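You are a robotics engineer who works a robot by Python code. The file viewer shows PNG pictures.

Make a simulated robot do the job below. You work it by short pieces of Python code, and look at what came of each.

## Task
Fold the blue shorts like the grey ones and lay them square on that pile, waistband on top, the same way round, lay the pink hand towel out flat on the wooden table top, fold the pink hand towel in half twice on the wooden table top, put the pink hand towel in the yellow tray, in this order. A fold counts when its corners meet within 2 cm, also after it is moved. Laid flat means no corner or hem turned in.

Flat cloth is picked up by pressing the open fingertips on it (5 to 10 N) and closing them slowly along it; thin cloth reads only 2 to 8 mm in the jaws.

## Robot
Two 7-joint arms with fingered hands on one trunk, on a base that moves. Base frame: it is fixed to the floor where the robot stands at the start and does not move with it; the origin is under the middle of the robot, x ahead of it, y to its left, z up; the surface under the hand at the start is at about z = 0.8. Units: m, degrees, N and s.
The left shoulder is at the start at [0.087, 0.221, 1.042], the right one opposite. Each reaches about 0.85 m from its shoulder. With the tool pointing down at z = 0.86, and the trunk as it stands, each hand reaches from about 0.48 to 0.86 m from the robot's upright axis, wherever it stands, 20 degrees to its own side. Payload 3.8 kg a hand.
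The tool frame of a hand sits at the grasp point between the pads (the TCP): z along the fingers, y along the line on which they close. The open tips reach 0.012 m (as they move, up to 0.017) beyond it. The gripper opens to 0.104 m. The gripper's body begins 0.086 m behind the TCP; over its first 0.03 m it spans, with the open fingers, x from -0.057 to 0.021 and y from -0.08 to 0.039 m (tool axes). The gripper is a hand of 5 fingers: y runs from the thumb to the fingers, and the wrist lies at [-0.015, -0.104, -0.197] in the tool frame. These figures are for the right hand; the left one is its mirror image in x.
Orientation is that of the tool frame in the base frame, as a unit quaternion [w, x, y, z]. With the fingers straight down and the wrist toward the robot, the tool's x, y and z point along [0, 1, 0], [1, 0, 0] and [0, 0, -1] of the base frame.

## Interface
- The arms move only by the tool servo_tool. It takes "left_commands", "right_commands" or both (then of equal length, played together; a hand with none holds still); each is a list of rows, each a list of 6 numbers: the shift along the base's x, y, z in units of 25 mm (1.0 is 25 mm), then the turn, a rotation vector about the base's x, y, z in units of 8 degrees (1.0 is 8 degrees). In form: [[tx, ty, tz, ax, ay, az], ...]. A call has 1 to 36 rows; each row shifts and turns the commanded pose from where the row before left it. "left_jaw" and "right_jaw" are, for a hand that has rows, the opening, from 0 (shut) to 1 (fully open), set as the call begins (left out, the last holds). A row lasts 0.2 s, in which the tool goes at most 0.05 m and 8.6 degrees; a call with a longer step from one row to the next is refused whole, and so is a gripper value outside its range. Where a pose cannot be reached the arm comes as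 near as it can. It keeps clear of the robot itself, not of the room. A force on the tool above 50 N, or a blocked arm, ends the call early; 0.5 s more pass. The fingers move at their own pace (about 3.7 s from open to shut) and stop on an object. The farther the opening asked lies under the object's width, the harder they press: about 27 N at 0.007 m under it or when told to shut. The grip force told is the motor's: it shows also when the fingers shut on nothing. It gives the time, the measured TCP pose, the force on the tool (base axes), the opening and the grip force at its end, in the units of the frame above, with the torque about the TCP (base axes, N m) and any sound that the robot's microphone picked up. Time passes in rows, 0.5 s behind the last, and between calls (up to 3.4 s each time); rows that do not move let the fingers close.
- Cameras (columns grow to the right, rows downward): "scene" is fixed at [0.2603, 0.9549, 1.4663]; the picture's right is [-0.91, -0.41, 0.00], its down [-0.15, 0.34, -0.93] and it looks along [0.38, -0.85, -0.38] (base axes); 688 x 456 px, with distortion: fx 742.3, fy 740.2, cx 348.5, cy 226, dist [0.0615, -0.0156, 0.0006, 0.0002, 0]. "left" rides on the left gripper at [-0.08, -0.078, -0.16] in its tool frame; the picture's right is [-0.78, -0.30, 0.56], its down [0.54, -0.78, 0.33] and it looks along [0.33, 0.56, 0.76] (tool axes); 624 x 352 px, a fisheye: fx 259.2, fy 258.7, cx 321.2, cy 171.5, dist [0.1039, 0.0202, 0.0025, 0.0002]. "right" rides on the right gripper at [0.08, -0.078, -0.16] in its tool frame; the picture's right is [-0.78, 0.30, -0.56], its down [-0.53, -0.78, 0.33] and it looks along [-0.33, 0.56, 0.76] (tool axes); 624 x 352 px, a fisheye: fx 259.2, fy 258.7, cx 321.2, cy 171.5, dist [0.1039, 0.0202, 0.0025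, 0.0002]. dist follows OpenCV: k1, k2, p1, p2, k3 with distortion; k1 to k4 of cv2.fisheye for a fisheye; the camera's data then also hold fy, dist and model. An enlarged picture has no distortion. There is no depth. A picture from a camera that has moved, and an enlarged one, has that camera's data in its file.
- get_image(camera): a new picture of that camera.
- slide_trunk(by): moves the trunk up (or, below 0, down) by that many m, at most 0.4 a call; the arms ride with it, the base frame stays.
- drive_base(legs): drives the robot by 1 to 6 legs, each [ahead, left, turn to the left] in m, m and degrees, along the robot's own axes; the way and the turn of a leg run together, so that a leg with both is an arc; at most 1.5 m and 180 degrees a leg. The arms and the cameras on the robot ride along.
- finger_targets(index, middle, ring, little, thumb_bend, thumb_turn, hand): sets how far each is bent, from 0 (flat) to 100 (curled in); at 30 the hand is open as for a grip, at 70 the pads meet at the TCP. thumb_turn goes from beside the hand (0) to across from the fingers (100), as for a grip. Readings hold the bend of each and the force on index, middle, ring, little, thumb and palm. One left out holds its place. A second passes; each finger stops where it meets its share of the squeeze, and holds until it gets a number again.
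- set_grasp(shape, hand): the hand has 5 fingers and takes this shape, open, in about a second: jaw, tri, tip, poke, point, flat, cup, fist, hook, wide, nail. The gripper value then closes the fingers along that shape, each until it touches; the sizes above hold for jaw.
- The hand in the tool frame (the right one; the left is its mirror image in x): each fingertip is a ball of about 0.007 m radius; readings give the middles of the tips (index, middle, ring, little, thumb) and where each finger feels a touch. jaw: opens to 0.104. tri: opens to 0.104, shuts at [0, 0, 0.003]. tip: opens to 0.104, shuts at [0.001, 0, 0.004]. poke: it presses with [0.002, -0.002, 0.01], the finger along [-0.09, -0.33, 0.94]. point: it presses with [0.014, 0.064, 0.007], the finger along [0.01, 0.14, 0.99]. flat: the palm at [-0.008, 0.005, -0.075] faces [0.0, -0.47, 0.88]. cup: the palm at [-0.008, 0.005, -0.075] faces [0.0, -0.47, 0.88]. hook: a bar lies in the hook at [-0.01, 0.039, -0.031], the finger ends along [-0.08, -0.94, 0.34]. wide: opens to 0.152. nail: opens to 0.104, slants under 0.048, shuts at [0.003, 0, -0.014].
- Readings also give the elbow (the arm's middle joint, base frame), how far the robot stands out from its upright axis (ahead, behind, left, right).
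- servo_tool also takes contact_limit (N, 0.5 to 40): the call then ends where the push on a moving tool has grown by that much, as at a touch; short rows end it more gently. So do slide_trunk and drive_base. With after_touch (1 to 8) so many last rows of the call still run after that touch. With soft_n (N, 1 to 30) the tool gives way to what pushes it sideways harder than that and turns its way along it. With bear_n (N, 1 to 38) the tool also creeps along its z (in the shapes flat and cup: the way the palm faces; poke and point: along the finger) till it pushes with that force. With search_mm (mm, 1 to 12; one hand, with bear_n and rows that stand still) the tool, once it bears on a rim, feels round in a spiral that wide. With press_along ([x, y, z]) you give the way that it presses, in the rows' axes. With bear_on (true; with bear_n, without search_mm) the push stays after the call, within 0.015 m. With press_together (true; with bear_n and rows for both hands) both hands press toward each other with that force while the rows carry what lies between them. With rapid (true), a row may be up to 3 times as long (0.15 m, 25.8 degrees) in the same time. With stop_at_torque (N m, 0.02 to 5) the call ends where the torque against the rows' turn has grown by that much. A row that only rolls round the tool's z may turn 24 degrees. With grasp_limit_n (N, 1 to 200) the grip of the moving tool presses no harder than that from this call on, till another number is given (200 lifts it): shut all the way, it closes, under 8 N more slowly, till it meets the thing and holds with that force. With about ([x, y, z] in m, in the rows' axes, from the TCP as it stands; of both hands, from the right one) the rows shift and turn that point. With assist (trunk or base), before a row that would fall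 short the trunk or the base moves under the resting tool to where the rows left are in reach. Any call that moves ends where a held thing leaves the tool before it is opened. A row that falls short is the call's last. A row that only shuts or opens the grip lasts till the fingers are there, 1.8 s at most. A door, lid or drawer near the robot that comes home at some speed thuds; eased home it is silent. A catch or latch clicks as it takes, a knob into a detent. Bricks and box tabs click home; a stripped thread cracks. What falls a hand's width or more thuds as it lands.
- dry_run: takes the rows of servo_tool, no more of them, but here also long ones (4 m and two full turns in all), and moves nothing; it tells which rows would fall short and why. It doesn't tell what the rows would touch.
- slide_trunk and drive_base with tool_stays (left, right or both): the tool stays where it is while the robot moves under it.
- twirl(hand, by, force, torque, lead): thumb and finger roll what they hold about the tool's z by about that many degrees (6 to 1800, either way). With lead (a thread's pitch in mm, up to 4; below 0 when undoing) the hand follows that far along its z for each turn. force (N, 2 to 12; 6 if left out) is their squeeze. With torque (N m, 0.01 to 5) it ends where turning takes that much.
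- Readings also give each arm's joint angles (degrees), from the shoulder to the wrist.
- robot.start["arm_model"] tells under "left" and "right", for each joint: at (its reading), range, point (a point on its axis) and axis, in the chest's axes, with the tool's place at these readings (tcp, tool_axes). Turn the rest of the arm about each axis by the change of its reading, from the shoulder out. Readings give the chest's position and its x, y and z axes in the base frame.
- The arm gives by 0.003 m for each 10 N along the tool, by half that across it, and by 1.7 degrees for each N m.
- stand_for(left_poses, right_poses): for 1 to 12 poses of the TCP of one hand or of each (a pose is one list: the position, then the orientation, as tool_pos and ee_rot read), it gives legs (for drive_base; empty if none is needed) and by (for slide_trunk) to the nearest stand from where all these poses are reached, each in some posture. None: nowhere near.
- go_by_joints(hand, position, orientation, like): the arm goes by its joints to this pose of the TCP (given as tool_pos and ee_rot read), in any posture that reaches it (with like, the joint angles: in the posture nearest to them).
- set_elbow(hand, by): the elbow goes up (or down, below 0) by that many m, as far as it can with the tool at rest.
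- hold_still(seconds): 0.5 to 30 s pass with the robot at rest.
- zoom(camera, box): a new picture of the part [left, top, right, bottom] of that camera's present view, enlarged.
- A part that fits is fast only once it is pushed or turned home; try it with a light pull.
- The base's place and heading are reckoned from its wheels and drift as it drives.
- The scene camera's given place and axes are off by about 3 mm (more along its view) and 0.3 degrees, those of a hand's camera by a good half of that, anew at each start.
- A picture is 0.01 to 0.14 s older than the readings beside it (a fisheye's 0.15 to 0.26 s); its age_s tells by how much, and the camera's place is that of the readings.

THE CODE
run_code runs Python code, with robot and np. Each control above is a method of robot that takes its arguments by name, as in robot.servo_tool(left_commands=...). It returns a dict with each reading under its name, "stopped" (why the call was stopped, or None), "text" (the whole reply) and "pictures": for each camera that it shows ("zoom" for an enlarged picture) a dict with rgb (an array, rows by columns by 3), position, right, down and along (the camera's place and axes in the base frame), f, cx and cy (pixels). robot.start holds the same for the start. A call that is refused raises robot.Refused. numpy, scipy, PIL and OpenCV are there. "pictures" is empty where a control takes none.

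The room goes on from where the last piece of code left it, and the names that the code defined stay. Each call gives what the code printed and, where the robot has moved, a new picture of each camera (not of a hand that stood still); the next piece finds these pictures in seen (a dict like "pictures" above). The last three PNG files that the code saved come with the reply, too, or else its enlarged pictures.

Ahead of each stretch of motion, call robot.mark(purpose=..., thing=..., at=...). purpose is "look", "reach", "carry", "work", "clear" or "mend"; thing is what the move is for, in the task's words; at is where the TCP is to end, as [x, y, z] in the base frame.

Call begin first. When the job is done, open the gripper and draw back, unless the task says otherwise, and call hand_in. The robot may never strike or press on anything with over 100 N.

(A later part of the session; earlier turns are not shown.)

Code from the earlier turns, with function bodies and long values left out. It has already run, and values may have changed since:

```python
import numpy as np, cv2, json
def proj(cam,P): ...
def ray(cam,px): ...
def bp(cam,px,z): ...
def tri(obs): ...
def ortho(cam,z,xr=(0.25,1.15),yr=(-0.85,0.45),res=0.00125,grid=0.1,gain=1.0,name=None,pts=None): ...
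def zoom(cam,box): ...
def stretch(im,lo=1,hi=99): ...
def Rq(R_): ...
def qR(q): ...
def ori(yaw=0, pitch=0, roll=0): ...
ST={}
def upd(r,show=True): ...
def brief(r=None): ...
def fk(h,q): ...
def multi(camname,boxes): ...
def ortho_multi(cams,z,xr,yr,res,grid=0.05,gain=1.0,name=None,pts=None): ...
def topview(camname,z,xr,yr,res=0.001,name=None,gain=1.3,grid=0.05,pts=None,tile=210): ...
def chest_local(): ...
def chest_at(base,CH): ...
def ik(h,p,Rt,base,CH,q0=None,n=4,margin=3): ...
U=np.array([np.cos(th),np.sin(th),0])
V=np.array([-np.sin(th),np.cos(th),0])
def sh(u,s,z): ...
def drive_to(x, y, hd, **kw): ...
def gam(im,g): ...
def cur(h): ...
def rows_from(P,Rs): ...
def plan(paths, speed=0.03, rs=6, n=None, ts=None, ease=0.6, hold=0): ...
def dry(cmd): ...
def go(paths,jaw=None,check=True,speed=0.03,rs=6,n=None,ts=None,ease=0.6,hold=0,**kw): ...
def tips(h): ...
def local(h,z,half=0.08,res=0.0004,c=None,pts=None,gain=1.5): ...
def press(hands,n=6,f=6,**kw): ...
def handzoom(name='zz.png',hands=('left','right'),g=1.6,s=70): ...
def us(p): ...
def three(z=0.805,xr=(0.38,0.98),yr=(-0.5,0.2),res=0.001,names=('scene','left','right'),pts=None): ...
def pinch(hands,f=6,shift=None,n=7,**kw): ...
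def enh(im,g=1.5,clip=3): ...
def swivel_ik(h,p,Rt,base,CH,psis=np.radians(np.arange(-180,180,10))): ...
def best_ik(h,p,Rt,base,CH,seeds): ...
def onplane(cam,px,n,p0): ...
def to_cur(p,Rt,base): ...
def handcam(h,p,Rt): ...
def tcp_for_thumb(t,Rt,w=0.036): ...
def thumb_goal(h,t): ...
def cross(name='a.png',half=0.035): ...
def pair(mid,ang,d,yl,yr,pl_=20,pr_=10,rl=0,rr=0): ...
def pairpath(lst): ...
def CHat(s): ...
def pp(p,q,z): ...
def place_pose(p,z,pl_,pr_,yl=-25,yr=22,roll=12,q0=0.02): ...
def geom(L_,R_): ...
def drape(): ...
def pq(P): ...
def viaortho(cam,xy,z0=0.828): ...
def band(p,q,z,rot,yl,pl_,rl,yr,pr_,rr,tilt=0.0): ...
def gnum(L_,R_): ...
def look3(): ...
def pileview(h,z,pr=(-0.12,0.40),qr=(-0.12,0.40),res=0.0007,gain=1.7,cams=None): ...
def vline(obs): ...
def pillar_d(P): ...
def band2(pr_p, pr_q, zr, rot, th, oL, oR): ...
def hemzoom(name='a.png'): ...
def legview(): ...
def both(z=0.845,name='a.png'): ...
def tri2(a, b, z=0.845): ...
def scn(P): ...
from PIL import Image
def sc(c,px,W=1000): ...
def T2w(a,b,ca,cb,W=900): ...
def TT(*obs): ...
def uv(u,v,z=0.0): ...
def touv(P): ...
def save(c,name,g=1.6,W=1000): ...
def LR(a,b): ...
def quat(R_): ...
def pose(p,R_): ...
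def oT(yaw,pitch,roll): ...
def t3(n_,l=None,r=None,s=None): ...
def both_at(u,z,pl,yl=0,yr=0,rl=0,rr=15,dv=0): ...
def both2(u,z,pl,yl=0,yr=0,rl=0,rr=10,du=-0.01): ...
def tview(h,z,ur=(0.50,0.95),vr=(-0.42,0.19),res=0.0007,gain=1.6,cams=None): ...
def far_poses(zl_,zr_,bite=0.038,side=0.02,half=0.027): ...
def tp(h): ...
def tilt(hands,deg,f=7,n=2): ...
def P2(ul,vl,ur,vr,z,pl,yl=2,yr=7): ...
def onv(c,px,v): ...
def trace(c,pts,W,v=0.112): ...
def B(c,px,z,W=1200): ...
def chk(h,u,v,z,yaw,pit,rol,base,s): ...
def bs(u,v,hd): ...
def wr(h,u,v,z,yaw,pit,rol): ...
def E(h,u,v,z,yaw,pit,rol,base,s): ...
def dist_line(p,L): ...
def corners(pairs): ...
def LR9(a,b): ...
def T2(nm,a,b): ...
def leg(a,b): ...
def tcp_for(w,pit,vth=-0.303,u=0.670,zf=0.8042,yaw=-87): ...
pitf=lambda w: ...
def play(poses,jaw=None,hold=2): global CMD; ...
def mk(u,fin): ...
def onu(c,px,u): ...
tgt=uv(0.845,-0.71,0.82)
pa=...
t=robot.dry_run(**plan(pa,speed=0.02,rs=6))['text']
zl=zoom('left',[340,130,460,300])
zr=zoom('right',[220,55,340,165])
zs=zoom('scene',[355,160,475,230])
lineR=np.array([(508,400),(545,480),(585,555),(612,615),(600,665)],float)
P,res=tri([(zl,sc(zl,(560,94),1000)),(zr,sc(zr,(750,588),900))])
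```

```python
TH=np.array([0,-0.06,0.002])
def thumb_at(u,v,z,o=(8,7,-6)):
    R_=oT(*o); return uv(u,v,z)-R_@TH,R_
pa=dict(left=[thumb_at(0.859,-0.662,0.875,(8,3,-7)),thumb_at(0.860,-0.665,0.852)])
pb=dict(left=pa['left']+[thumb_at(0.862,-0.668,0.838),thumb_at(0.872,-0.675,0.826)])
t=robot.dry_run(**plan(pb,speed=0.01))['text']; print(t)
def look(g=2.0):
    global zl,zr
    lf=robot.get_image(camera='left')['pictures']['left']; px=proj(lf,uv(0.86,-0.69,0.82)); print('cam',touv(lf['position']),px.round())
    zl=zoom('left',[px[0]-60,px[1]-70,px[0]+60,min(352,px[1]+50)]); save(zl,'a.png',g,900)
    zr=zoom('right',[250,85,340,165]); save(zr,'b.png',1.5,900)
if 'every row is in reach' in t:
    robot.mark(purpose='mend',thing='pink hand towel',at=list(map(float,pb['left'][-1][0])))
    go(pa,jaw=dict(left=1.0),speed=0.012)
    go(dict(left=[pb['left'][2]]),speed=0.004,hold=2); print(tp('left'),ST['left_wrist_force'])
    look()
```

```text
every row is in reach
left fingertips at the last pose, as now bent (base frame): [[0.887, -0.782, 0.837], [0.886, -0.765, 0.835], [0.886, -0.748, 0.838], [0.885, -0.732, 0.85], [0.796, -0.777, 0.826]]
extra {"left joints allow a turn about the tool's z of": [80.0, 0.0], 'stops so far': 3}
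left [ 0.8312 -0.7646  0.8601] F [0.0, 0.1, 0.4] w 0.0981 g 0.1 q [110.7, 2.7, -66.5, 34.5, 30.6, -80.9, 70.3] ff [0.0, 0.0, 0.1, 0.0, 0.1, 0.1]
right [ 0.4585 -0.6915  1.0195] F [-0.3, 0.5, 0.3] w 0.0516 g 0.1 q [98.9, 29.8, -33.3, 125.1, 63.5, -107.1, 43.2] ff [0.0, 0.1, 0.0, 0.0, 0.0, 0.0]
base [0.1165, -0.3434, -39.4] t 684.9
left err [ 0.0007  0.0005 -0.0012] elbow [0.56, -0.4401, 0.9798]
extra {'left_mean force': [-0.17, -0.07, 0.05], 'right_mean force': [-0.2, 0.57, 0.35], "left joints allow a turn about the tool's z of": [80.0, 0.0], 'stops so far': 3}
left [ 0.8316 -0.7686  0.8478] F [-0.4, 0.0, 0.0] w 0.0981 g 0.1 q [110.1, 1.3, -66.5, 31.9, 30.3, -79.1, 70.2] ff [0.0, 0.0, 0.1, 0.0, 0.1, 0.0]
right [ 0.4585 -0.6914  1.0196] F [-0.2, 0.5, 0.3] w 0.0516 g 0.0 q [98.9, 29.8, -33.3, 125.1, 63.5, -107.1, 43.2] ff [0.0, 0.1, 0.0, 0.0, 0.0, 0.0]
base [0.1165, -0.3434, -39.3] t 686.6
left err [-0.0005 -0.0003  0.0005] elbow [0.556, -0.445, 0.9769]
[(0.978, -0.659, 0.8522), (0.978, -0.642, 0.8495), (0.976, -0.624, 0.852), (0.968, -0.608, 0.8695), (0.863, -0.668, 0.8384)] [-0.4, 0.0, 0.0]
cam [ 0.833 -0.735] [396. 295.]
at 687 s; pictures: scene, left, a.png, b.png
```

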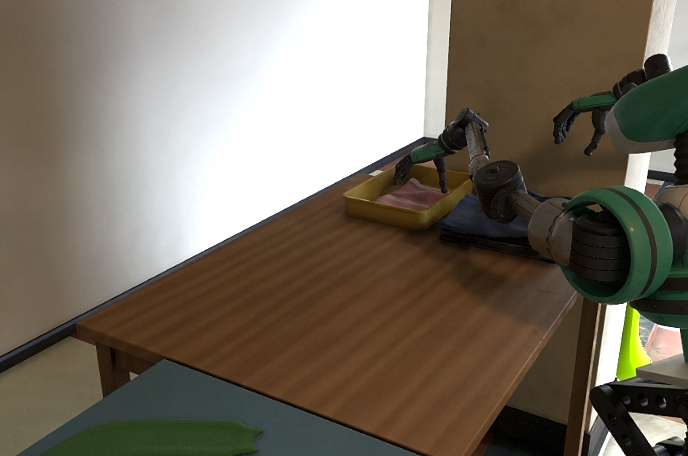

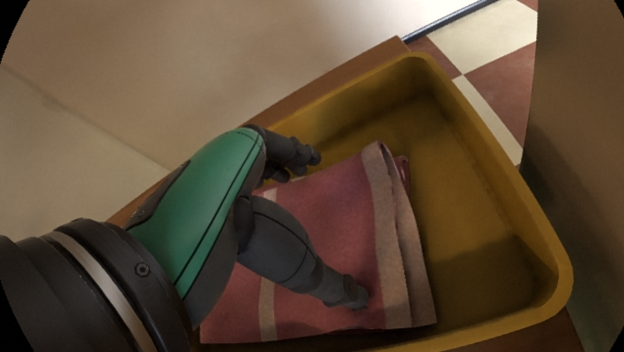

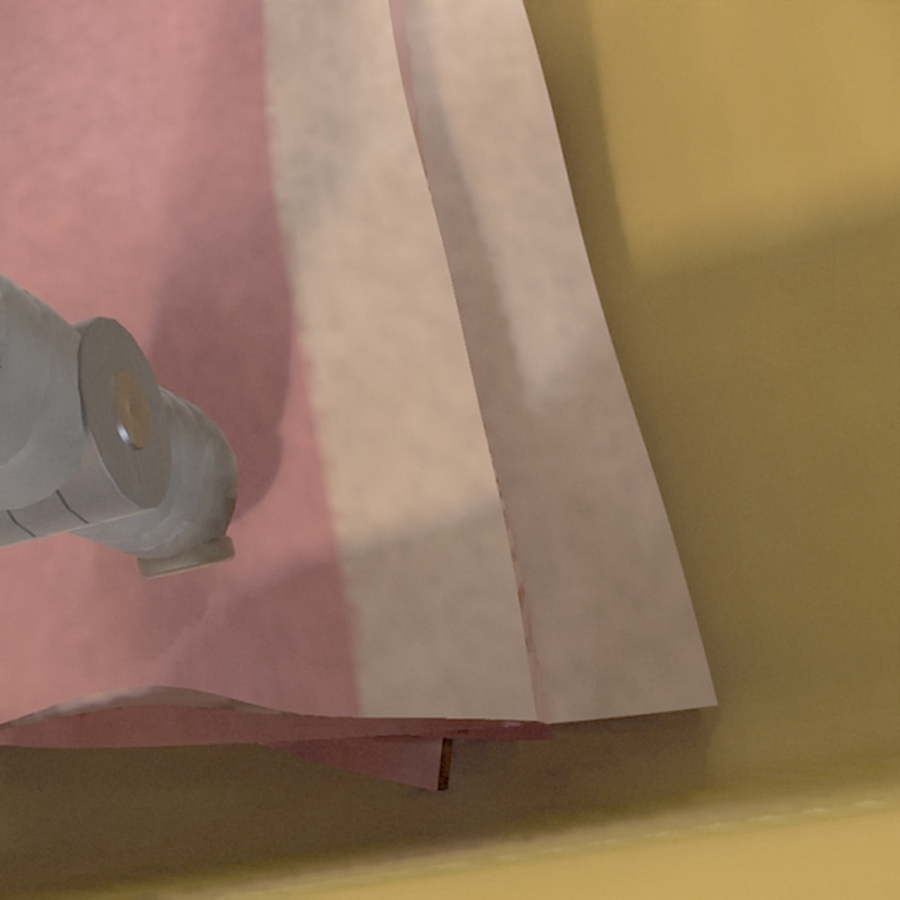

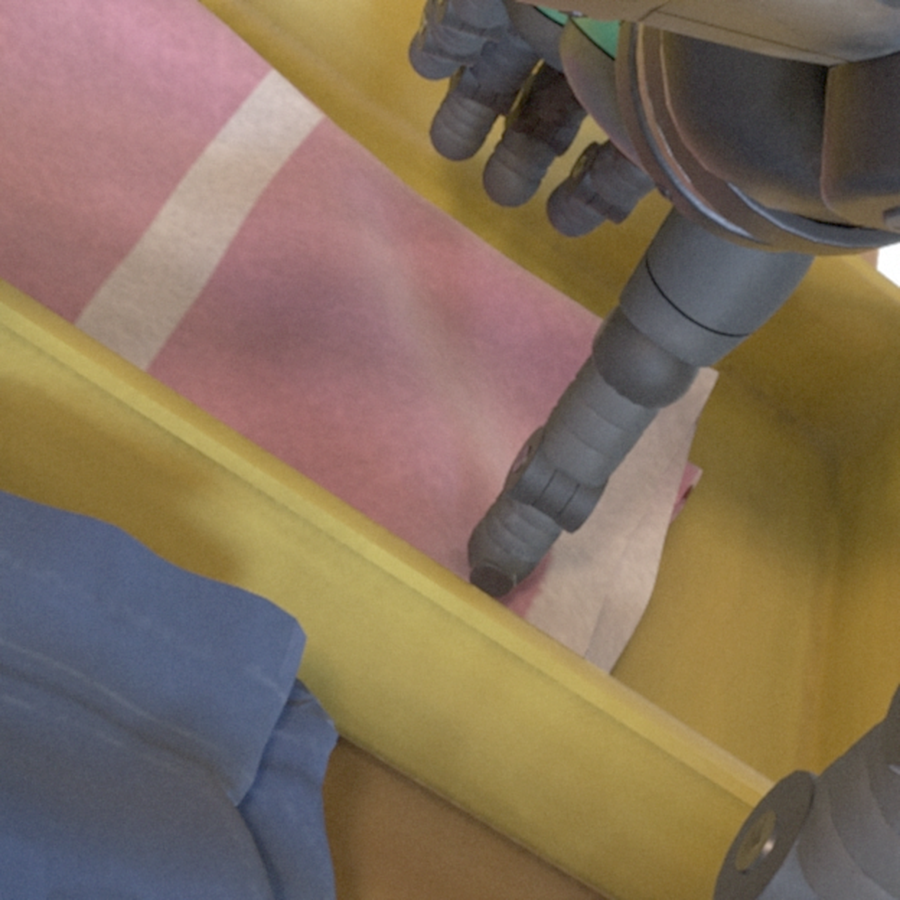

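```python
def four(p1,p2,p3,p4,zs_=(0.808,0.813,0.819,0.826)):
    C=[bp(zl,sc(zl,p,900),z) for p,z in zip((p1,p2,p3,p4),zs_)]
    for i,P in enumerate(C): print(i+1,np.round([P@U,P@V],4))
    print({'%d%d'%(i+1,j+1):round(float(np.linalg.norm((C[i]-C[j])[:2]))*1000,1) for i in range(4) for j in range(i+1,4)})
four((442,790),(551,738),(718,705),(535,720))
print(B(zl,(265,745),0.808,900))
b=tview('left',0.82,ur=(0.80,1.02),vr=(-0.76,-0.46),res=0.0003,gain=2.0); Image.fromarray(b).save('t.png')
zs=zoom('scene',[365,165,465,220]); save(zs,'c.png',1.4,1100)
```

```text
1 [ 0.8326 -0.6808]
2 [ 0.8353 -0.6944]
3 [ 0.8357 -0.7116]
4 [ 0.8367 -0.6962]
{'12': 13.9, '13': 31.0, '14': 15.9, '23': 17.2, '24': 2.3, '34': 15.5}
(array([ 0.751, -0.761,  0.808]), array([ 0.839, -0.663]))
at 687 s; pictures: t.png, c.png
```

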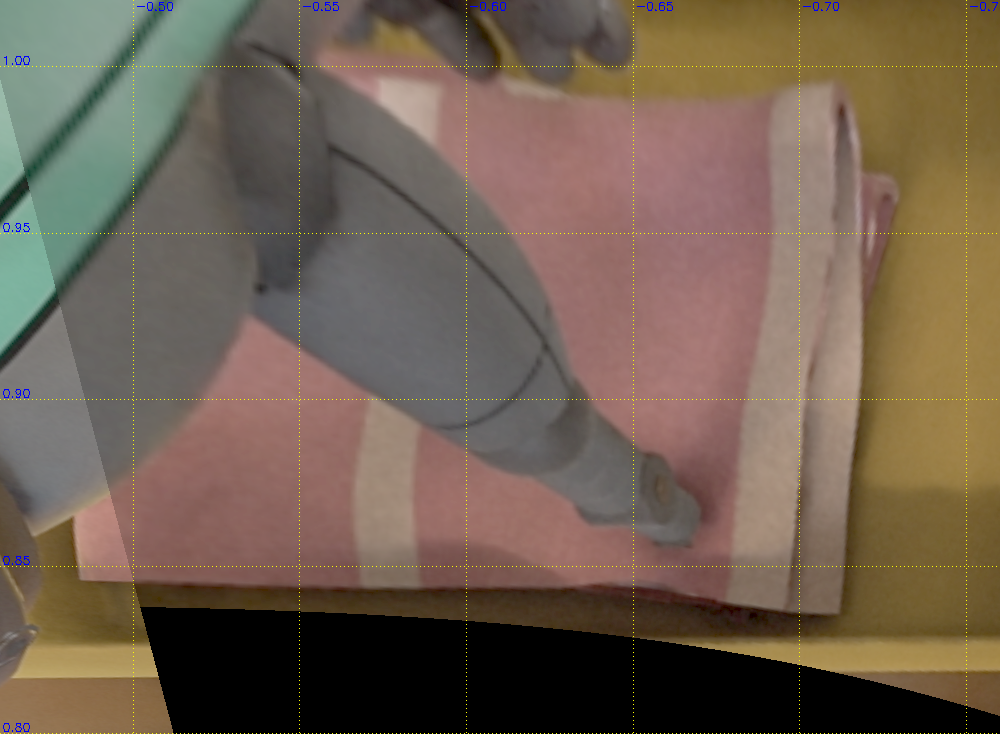

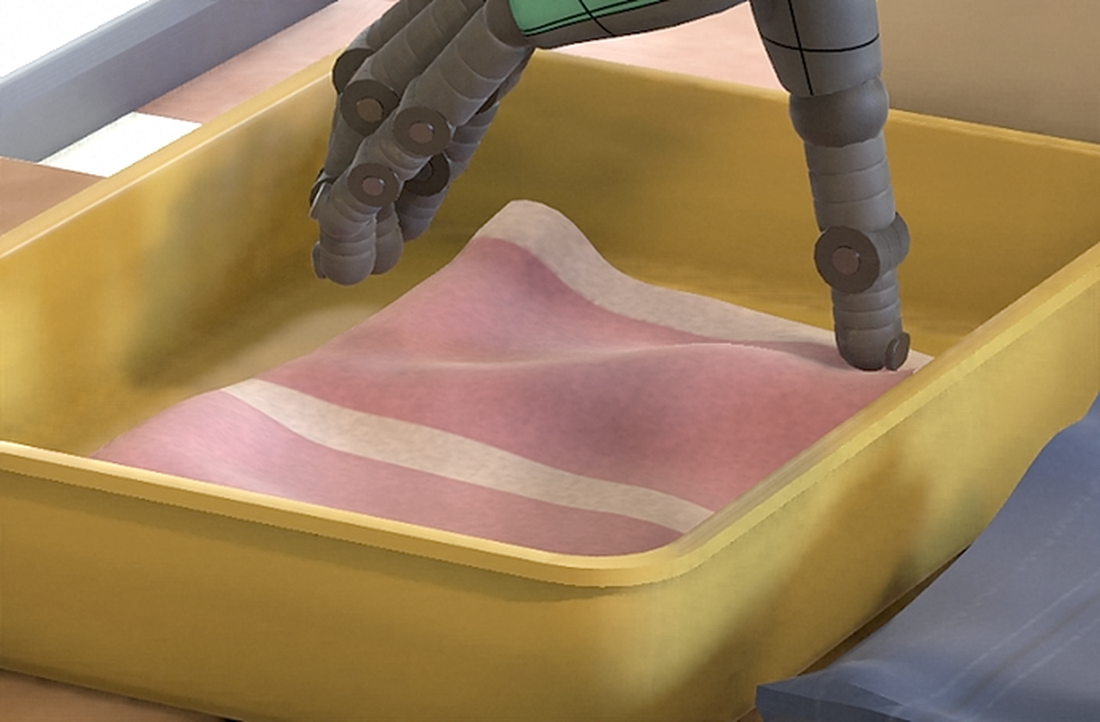

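```python
pa=dict(left=[thumb_at(0.863,-0.670,0.827,(6,8,-6)),thumb_at(0.876,-0.680,0.826,(-10,13,-5)),thumb_at(0.888,-0.689,0.826,(-26,17,-4))])
t=robot.dry_run(**plan(pa,speed=0.004,rs=3))['text']; print(t)
for p,R_ in pa['left']: c_=p+R_@[-0.08,-0.078,-0.16]; print('cam',touv(c_),c_[2].round(3),round(pillar_d(c_),3))
if 'every row is in reach' in t:
    go(pa,speed=0.004,rs=3,hold=2); print(tp('left'),ST['left_wrist_force'])
    look()
    b=tview('left',0.82,ur=(0.80,1.02),vr=(-0.78,-0.48),res=0.0003,gain=2.0); Image.fromarray(b).save('t.png')
```

```text
every row is in reach
left fingertips at the last pose, as now bent (base frame): [[0.887, -0.86, 0.86], [0.898, -0.846, 0.859], [0.907, -0.832, 0.862], [0.909, -0.814, 0.878], [0.797, -0.794, 0.827]]
cam [ 0.828 -0.737] 0.992 0.066
cam [ 0.81  -0.735] 0.986 0.068
cam [ 0.799 -0.722] 0.981 0.081
extra {'left_mean force': [-0.46, 0.29, 1.37], 'right_mean force': [-0.41, 0.48, 0.33], "left joints allow a turn about the tool's z of": [30.0, -20.0], 'stops so far': 3}
left [ 0.8439 -0.8241  0.8458] F [-0.5, 0.7, 1.5] w 0.0936 g 0.0 q [106.7, 6.0, -66.6, 35.5, 38.7, -52.6, 42.2] ff [0.0, 0.0, 0.1, 0.0, 0.0, 0.0]
right [ 0.4584 -0.6914  1.0196] F [-0.3, 0.4, 0.4] w 0.0516 g 0.1 q [98.7, 29.9, -33.4, 125.1, 63.4, -107.0, 43.2] ff [0.0, 0.1, 0.1, 0.0, 0.0, 0.1]
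base [0.1165, -0.3434, -39.3] t 690.9
left err [0.0002 0.0003 0.0003] elbow [0.571, -0.4271, 0.961]
[(0.987, -0.744, 0.8602), (0.996, -0.729, 0.8583), (1.004, -0.714, 0.8615), (1.003, -0.696, 0.878), (0.891, -0.691, 0.8284)] [-0.5, 0.7, 1.5]
cam [ 0.799 -0.721] [388. 329.]
at 692 s; pictures: scene, left, a.png, b.png, t.png
```

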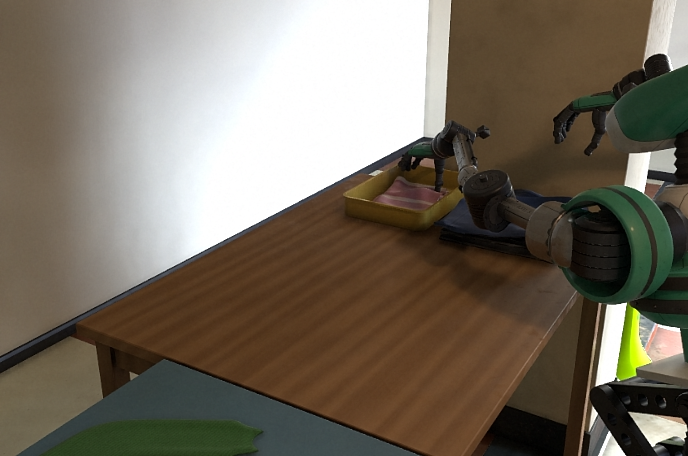

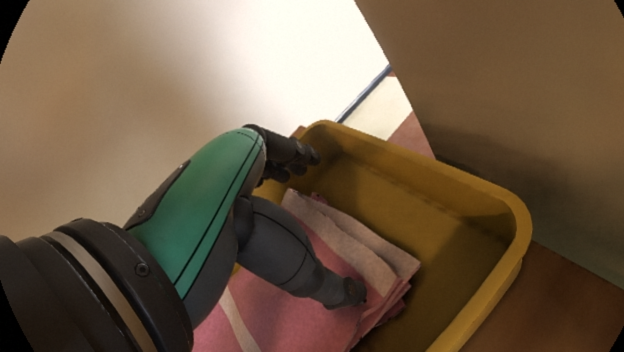

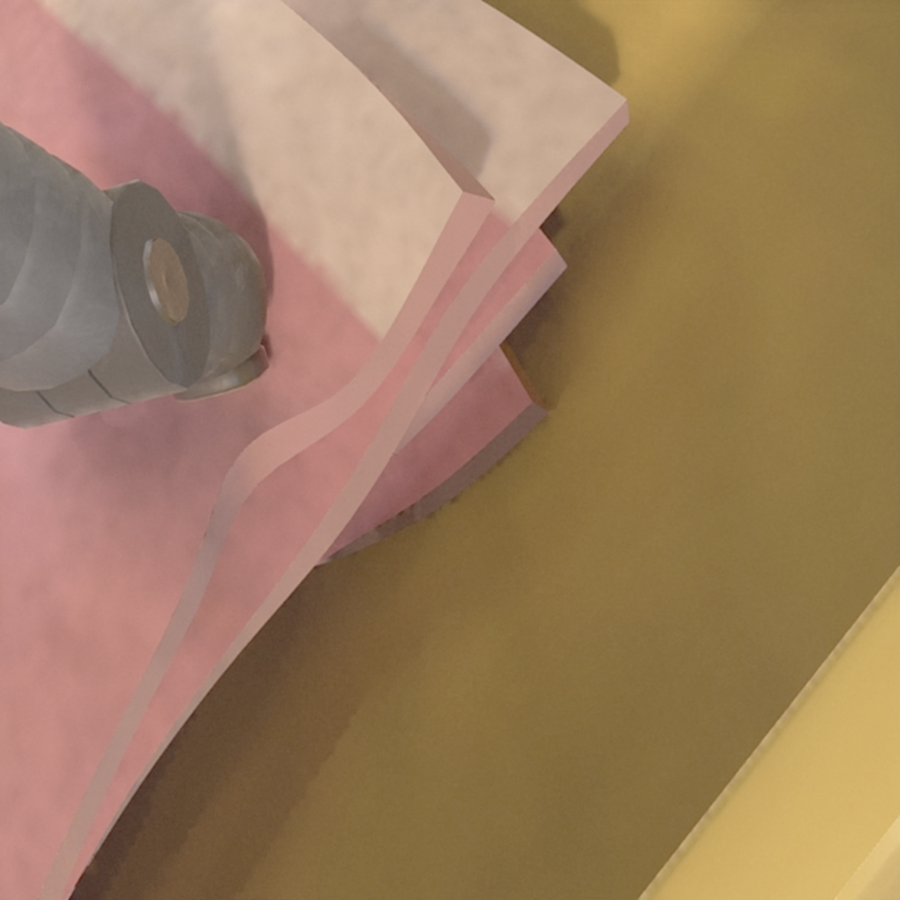

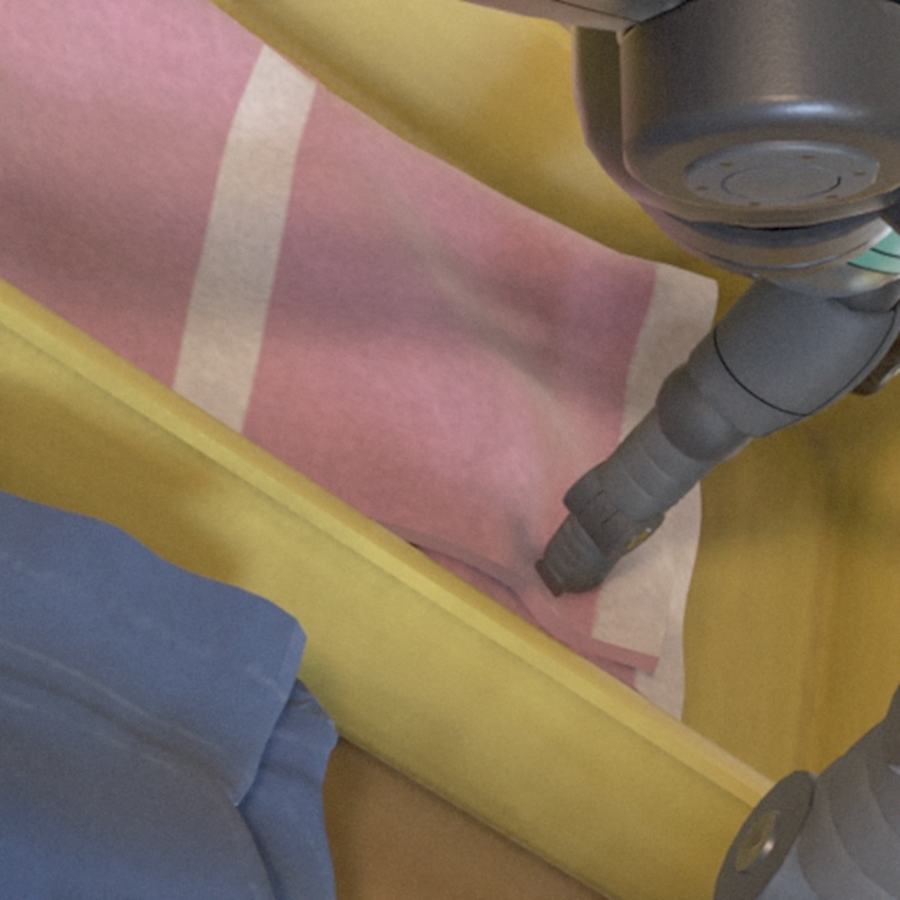

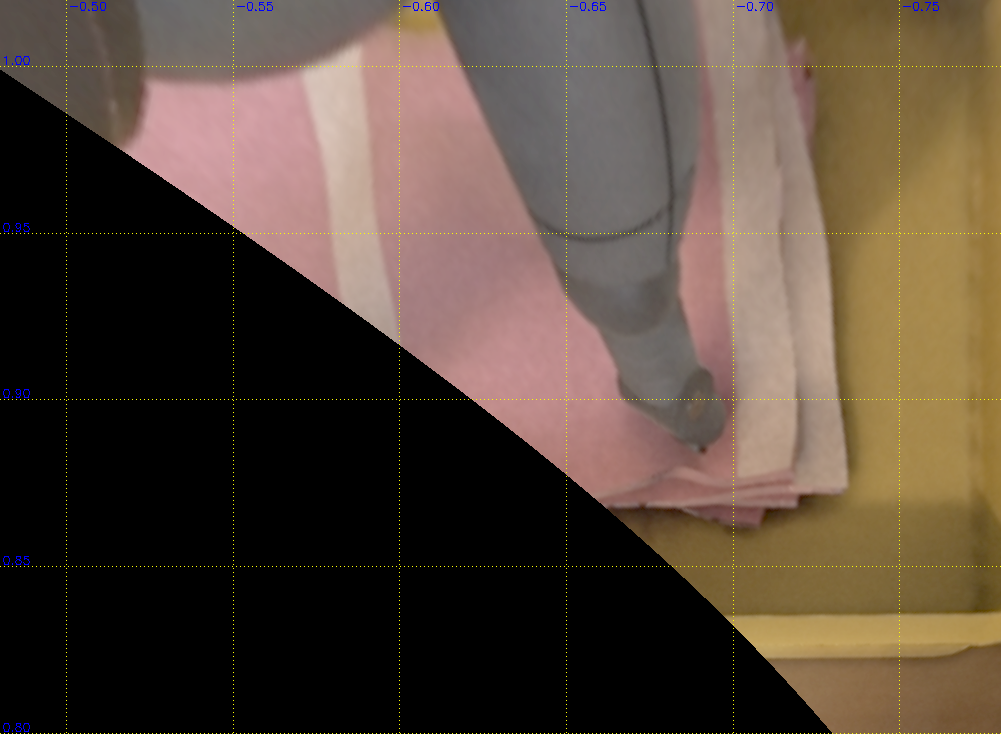

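```python
four((547,409),(566,266),(629,115),(493,199),zs_=(0.805,0.811,0.818,0.826))
def thumb_at(u,v,z,o=(8,7,-6),w=0.098):
    R_=oT(*o); return uv(u,v,z)-R_@np.array([0,-(w/2+0.008),0.0025]),R_
pa=dict(left=[thumb_at(0.889,-0.688,0.85,(-24,17,-4)),thumb_at(0.878,-0.652,0.858,(-5,14,-4),0.085)])
t=robot.dry_run(**plan(pa,speed=0.012,rs=4))['text']; print(t)
def look(g=2.0,c=(0.865,-0.68,0.815),hw=65):
    global zl,zr
    lf=robot.get_image(camera='left')['pictures']['left']; px=proj(lf,uv(*c)); print('cam',touv(lf['position']),px.round())
    y1=min(352,px[1]+hw*0.7)
    zl=zoom('left',[px[0]-hw,y1-2*hw,px[0]+hw,y1]); save(zl,'a.png',g,900)
    zr=zoom('right',[250,85,340,165]); save(zr,'b.png',1.5,900)
if 'every row is in reach' in t:
    go(pa,speed=0.012,rs=4,jaw=dict(left=0.8)); print(tp('left'),ST['left_wrist_force'])
    look(2.2,(0.865,-0.66,0.815),85)
    zs=zoom('scene',[365,165,465,220]); save(zs,'c.png',1.4,1100)
```

```text
1 [ 0.8676 -0.7075]
2 [ 0.8721 -0.7189]
3 [ 0.8735 -0.7338]
4 [ 0.8743 -0.7189]
{'12': 12.3, '13': 26.9, '14': 13.3, '23': 14.9, '24': 2.2, '34': 14.8}
every row is in reach
left fingertips at the last pose, as now bent (base frame): [[0.892, -0.783, 0.884], [0.897, -0.767, 0.882], [0.901, -0.75, 0.885], [0.897, -0.733, 0.902], [0.785, -0.755, 0.857]]
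extra {"left joints allow a turn about the tool's z of": [80.0, -20.0], 'stops so far': 3}
left [ 0.8374 -0.765   0.873 ] F [0.0, -0.4, 0.1] w 0.0825 g 0.0 q [108.7, 12.0, -70.1, 49.9, 31.7, -75.6, 64.7] ff [0.0, 0.0, 0.0, 0.0, 0.0, 0.0]
right [ 0.4582 -0.6914  1.0197] F [-0.2, 0.6, 0.3] w 0.0516 g 0.1 q [98.4, 30.0, -33.4, 125.2, 63.3, -106.9, 43.1] ff [0.0, 0.1, 0.0, 0.0, 0.0, 0.1]
base [0.1165, -0.3434, -39.4] t 696.2
left err [-0.0006  0.0005  0.0004] elbow [0.589, -0.4018, 0.971]
[(0.973, -0.666, 0.881), (0.974, -0.649, 0.8798), (0.976, -0.632, 0.883), (0.971, -0.616, 0.8946), (0.878, -0.652, 0.8578)] [0.0, -0.4, 0.1]
cam [ 0.805 -0.714] [392. 306.]
at 696 s; pictures: scene, left, a.png, b.png, c.png
```

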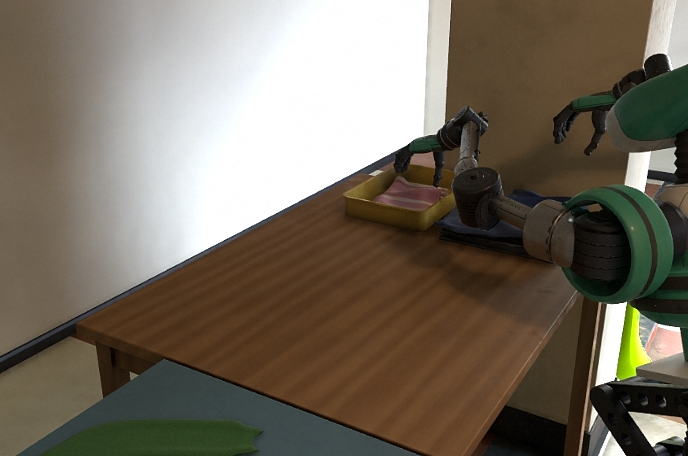

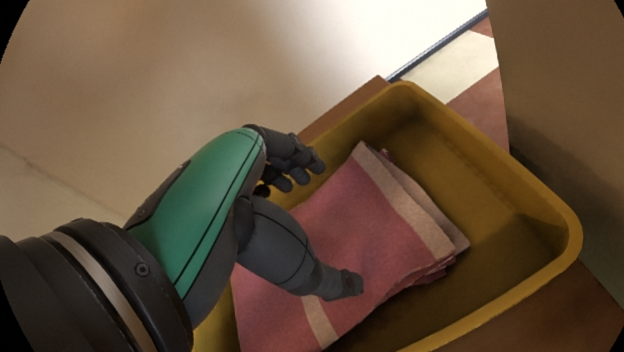

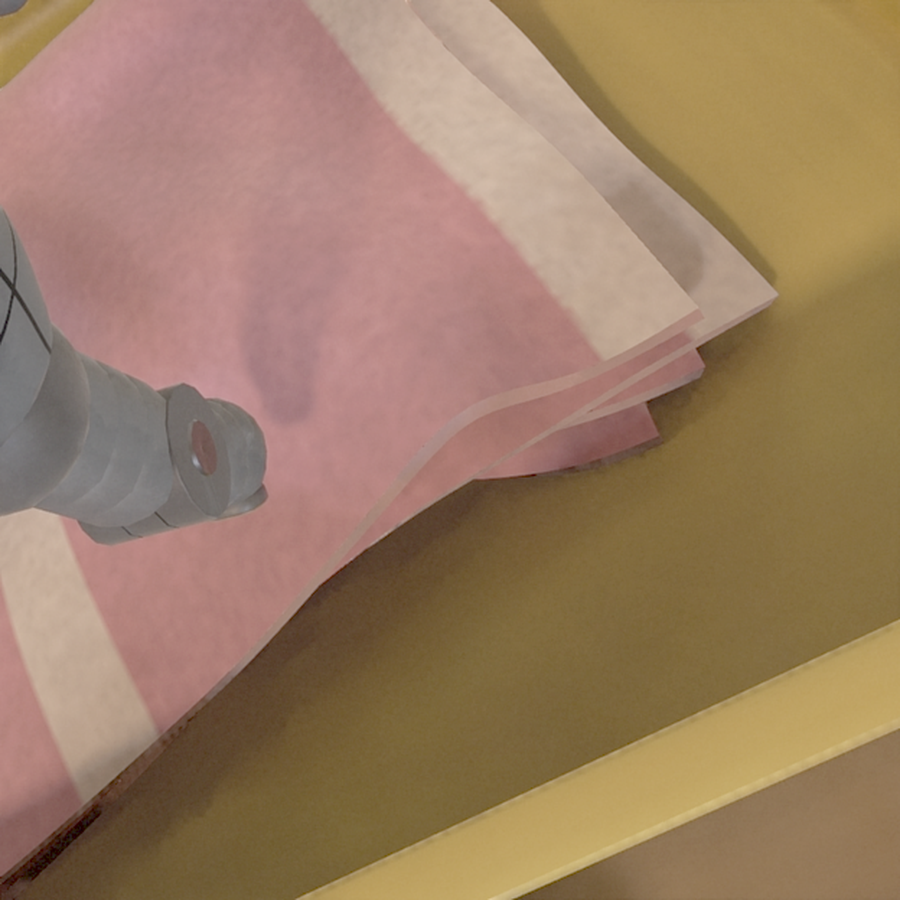

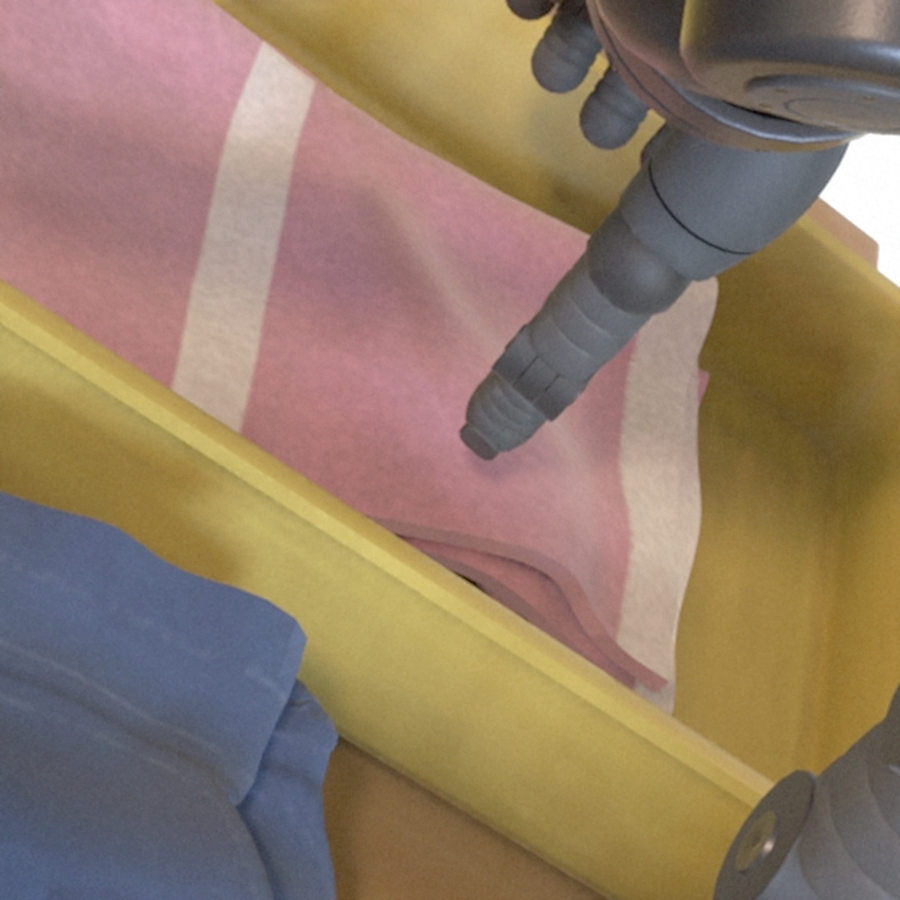

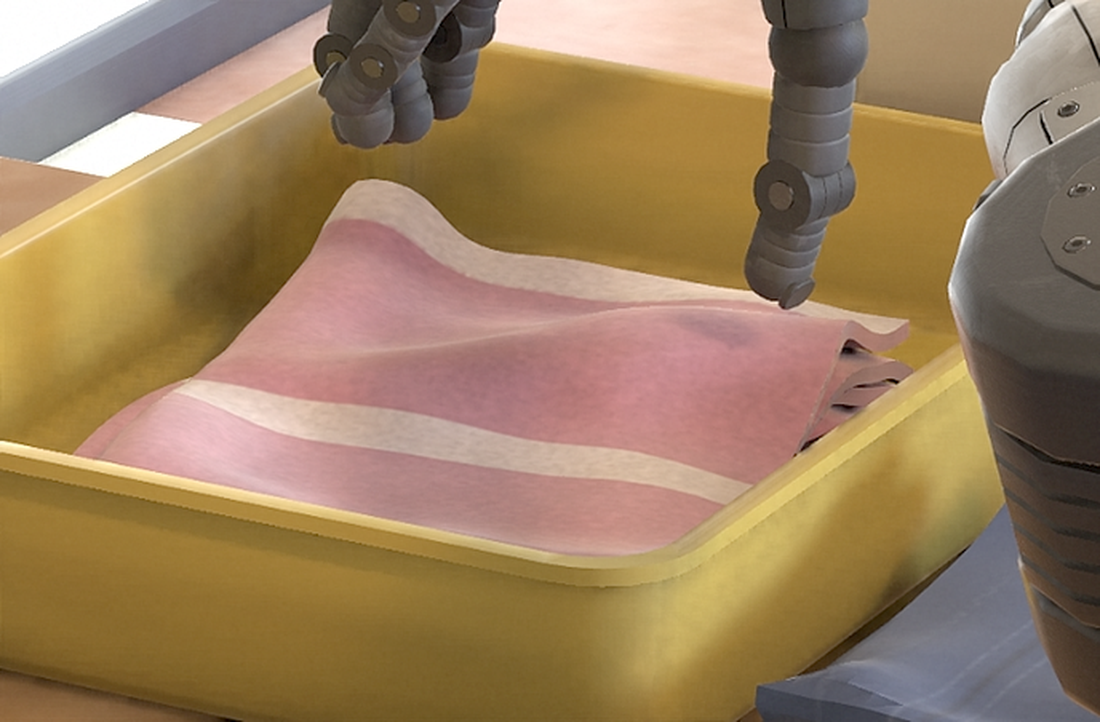

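```python
four((662,440),(704,370),(778,296),(703,315),zs_=(0.805,0.811,0.818,0.826))
zs=zoom('scene',[428,184,456,208]); save(zs,'c.png',1.8,1100)
for px in [(662,440),(600,463),(530,476),(478,479)]: print('bottom hem',B(zl,px,0.806,900),B(zl,px,0.816,900)[1])
for px in [(470,412),(400,480),(325,578)]: print('top hem',B(zl,px,0.835,900))
```

```text
1 [ 0.8684 -0.7065]
2 [ 0.8727 -0.7184]
3 [ 0.8748 -0.7339]
4 [ 0.8745 -0.7228]
{'12': 12.6, '13': 28.1, '14': 17.3, '23': 15.6, '24': 4.7, '34': 11.1}
bottom hem (array([ 0.774, -0.808,  0.806]), array([ 0.868, -0.707])) [ 0.865 -0.707]
bottom hem (array([ 0.777, -0.798,  0.806]), array([ 0.869, -0.696])) [ 0.866 -0.697]
bottom hem (array([ 0.781, -0.787,  0.806]), array([ 0.872, -0.685])) [ 0.869 -0.686]
bottom hem (array([ 0.785, -0.78 ,  0.806]), array([ 0.876, -0.677])) [ 0.872 -0.678]
top hem (array([ 0.783, -0.788,  0.835]), array([ 0.875, -0.686]))
top hem (array([ 0.781, -0.773,  0.835]), array([ 0.871, -0.671]))
top hem (array([ 0.776, -0.755,  0.835]), array([ 0.863, -0.654]))
at 696 s; pictures: c.png
```

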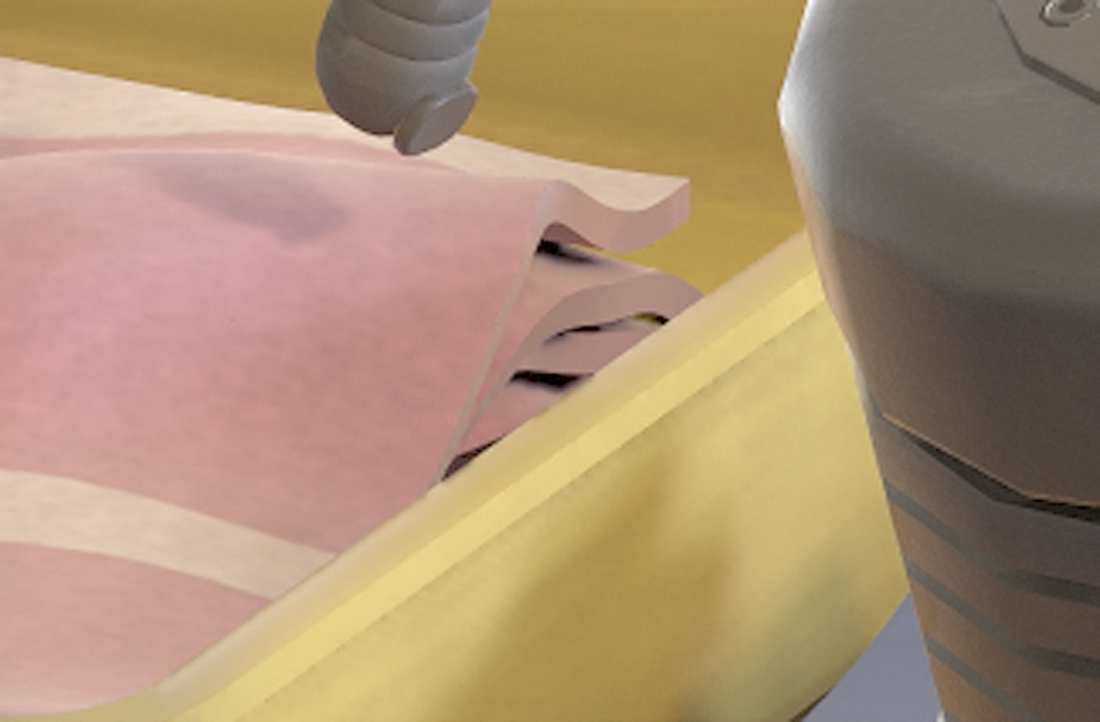

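```python
P,res=tri([(zl,sc(zl,(703,315),900)),(zr,sc(zr,(666,684),900))]); print('top corner',touv(P),P[2].round(4),np.round(res,4)); Ptop=P
o=np.array(zs['position']); d=bp(zs,sc(zs,(690,200),1100),0.8)-o; d/=np.linalg.norm(d); offs=Ptop-(o+((Ptop-o)@d)*d); print('off',touv(offs),offs[2].round(4))
def sray(px,W=1100,us=(0.862,0.868,0.874,0.88,0.89)):
    d=bp(zs,sc(zs,px,W),0.8)-o
    return [(u,float(round((o+offs+d*((u-(o+offs)@U)/(d@U)))@V,3)),float(round((o+offs+d*((u-(o+offs)@U)/(d@U)))[2],3))) for u in us]
for nm,px in dict(topcrest=(550,200),third=(640,290),second=(560,355),pink=(520,400),pinklow=(490,435),dark=(465,462),hem=(440,480)).items(): print(nm,sray(px))
# heights of the top hem and the third hem from the two hand cameras
for nm,lr,pts in[('top',np.array([(370,521),(430,533),(500,548),(550,575),(585,618),(620,655),(666,684)],float),[(600,368),(530,392),(470,412),(430,447),(380,508),(340,558)]),('third',np.array([(405,538),(470,573),(520,600),(560,635),(630,686)],float),[(640,372),(570,422),(480,476),(400,527),(335,570)])]:
    for px in pts:
        zz=np.arange(0.805,0.86,0.0005); f=lambda z: dist_line(proj(zr,bp(zl,sc(zl,px,900),z))*900/zr['rgb'].shape[1],lr)
        z=zz[np.argmin([f(z) for z in zz])]; print(nm,B(zl,px,z,900)[1],round(z,3),round(f(z)))
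```

```text
top corner [ 0.871 -0.726] 0.8303 [0.0037 0.0037]
off [0.008 0.   ] 0.0082
topcrest [(0.862, -0.668, 0.849), (0.868, -0.682, 0.844), (0.874, -0.696, 0.839), (0.88, -0.71, 0.833), (0.89, -0.733, 0.825)]
third [(0.862, -0.693, 0.832), (0.868, -0.707, 0.827), (0.874, -0.721, 0.821), (0.88, -0.735, 0.816), (0.89, -0.758, 0.807)]
second [(0.862, -0.673, 0.831), (0.868, -0.687, 0.826), (0.874, -0.701, 0.82), (0.88, -0.715, 0.815), (0.89, -0.738, 0.806)]
pink [(0.862, -0.663, 0.829), (0.868, -0.677, 0.824), (0.874, -0.691, 0.818), (0.88, -0.705, 0.813), (0.89, -0.728, 0.804)]
pinklow [(0.862, -0.656, 0.828), (0.868, -0.67, 0.822), (0.874, -0.684, 0.817), (0.88, -0.698, 0.811), (0.89, -0.72, 0.802)]
dark [(0.862, -0.65, 0.827), (0.868, -0.664, 0.821), (0.874, -0.678, 0.816), (0.88, -0.691, 0.81), (0.89, -0.714, 0.801)]
hem [(0.862, -0.644, 0.827), (0.868, -0.658, 0.821), (0.874, -0.672, 0.816), (0.88, -0.685, 0.81), (0.89, -0.708, 0.801)]
top [ 0.873 -0.706] 0.829 0
top [ 0.874 -0.695] 0.833 0
top [ 0.876 -0.685] 0.832 0
top [ 0.874 -0.677] 0.831 0
top [ 0.871 -0.664] 0.827 0
top [ 0.869 -0.654] 0.824 0
third [ 0.873 -0.71 ] 0.821 0
third [ 0.87  -0.697] 0.825 0
third [ 0.869 -0.681] 0.826 0
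third [ 0.868 -0.665] 0.825 0
third [ 0.865 -0.655] 0.831 24
at 696 s; pictures: none, as the robot has not moved
```

```python
robot.mark(purpose='mend',thing='pink hand towel',at=list(map(float,uv(0.916,-0.72,0.83))))
r=upd(robot.finger_targets(index=88,middle=88,ring=88,little=88,hand='left'))
print(ST['left_fingertips'],ST['left_bend'])
THv=np.array(ST['left_fingertips'][4])
def th(u,v,z,o): R_=oT(*o); return uv(u,v,z)-R_@THv,R_
pa=dict(left=[th(0.864,-0.685,0.85,(-16,14,-3)),th(0.859,-0.698,0.828,(-22,14,-2)),th(0.861,-0.699,0.818,(-22,15,-2))])
pb=dict(left=pa['left']+[th(0.875,-0.699,0.816,(-23,17,-2)),th(0.875,-0.699,0.812,(-23,17,-2)),th(0.877,-0.724,0.812,(-28,18,-1))])
t=robot.dry_run(**plan(pb,speed=0.006))['text']; print(t)
if 'every row is in reach' in t:
    go(pa,speed=0.008,rs=3,hold=2); print(tp('left'),ST['left_wrist_force'],ST['left_bend'])
    look(2.2,(0.868,-0.70,0.815),50)
```

```text
extra {'left_mean force': [0.13, -0.33, 0.11], 'right_mean force': [-0.38, 0.39, 0.46], 'stops so far': 3}
left [ 0.8377 -0.7652  0.8726] F [0.2, -0.5, 0.2] w 0.0309 g 0.1 q [108.7, 12.0, -70.0, 49.9, 31.7, -75.6, 64.6] ff [0.1, 0.0, 0.0, 0.1, 0.0, 0.0]
right [ 0.4585 -0.6915  1.0195] F [-0.4, 0.4, 0.5] w 0.0516 g 0.0 q [98.5, 30.0, -33.4, 125.2, 63.3, -106.9, 43.1] ff [0.0, 0.0, 0.1, 0.0, 0.0, 0.1]
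base [0.1165, -0.3434, -39.3] t 697.5
[[-0.0048, -0.0054, -0.0074], [0.0101, -0.0012, -0.0117], [0.026, -0.0028, -0.0137], [0.0391, 0.0038, -0.0118], [-0.0002, -0.0498, 0.0033]] [76.0, 77.0, 76.0, 72.0, 42.0, 99.0]
every row is in reach
left fingertips at the last pose, as now bent (base frame): [[0.81, -0.853, 0.837], [0.821, -0.842, 0.841], [0.828, -0.828, 0.843], [0.842, -0.822, 0.843], [0.781, -0.827, 0.812]]
extra {'left_mean force': [0.04, 0.03, 0.16], 'right_mean force': [-0.43, 0.6, 0.53], "left joints allow a turn about the tool's z of": [50.0, -20.0], 'stops so far': 3}
left [ 0.8097 -0.8232  0.8333] F [0.3, -0.1, 0.0] w 0.0348 g 0.0 q [105.3, 6.3, -69.1, 43.3, 34.0, -61.9, 51.4] ff [0.1, 0.0, 0.1, 0.0, 0.0, 0.1]
right [ 0.4585 -0.6915  1.0195] F [-0.5, 0.6, 0.6] w 0.0516 g 0.1 q [98.5, 30.0, -33.4, 125.2, 63.3, -106.9, 43.1] ff [0.0, 0.1, 0.0, 0.0, 0.0, 0.0]
base [0.1165, -0.3434, -39.3] t 700.7
left err [ 0.0003 -0.0004 -0.0008] elbow [0.5712, -0.426, 0.954]
[(0.881, -0.711, 0.8623), (0.888, -0.699, 0.8633), (0.89, -0.684, 0.8664), (0.895, -0.674, 0.871), (0.861, -0.699, 0.8175)] [0.3, -0.1, 0.0] [88.0, 88.0, 88.0, 88.0, 34.0, 100.0]
cam [ 0.769 -0.741] [350. 276.]
at 701 s; pictures: scene, left, a.png, b.png
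```

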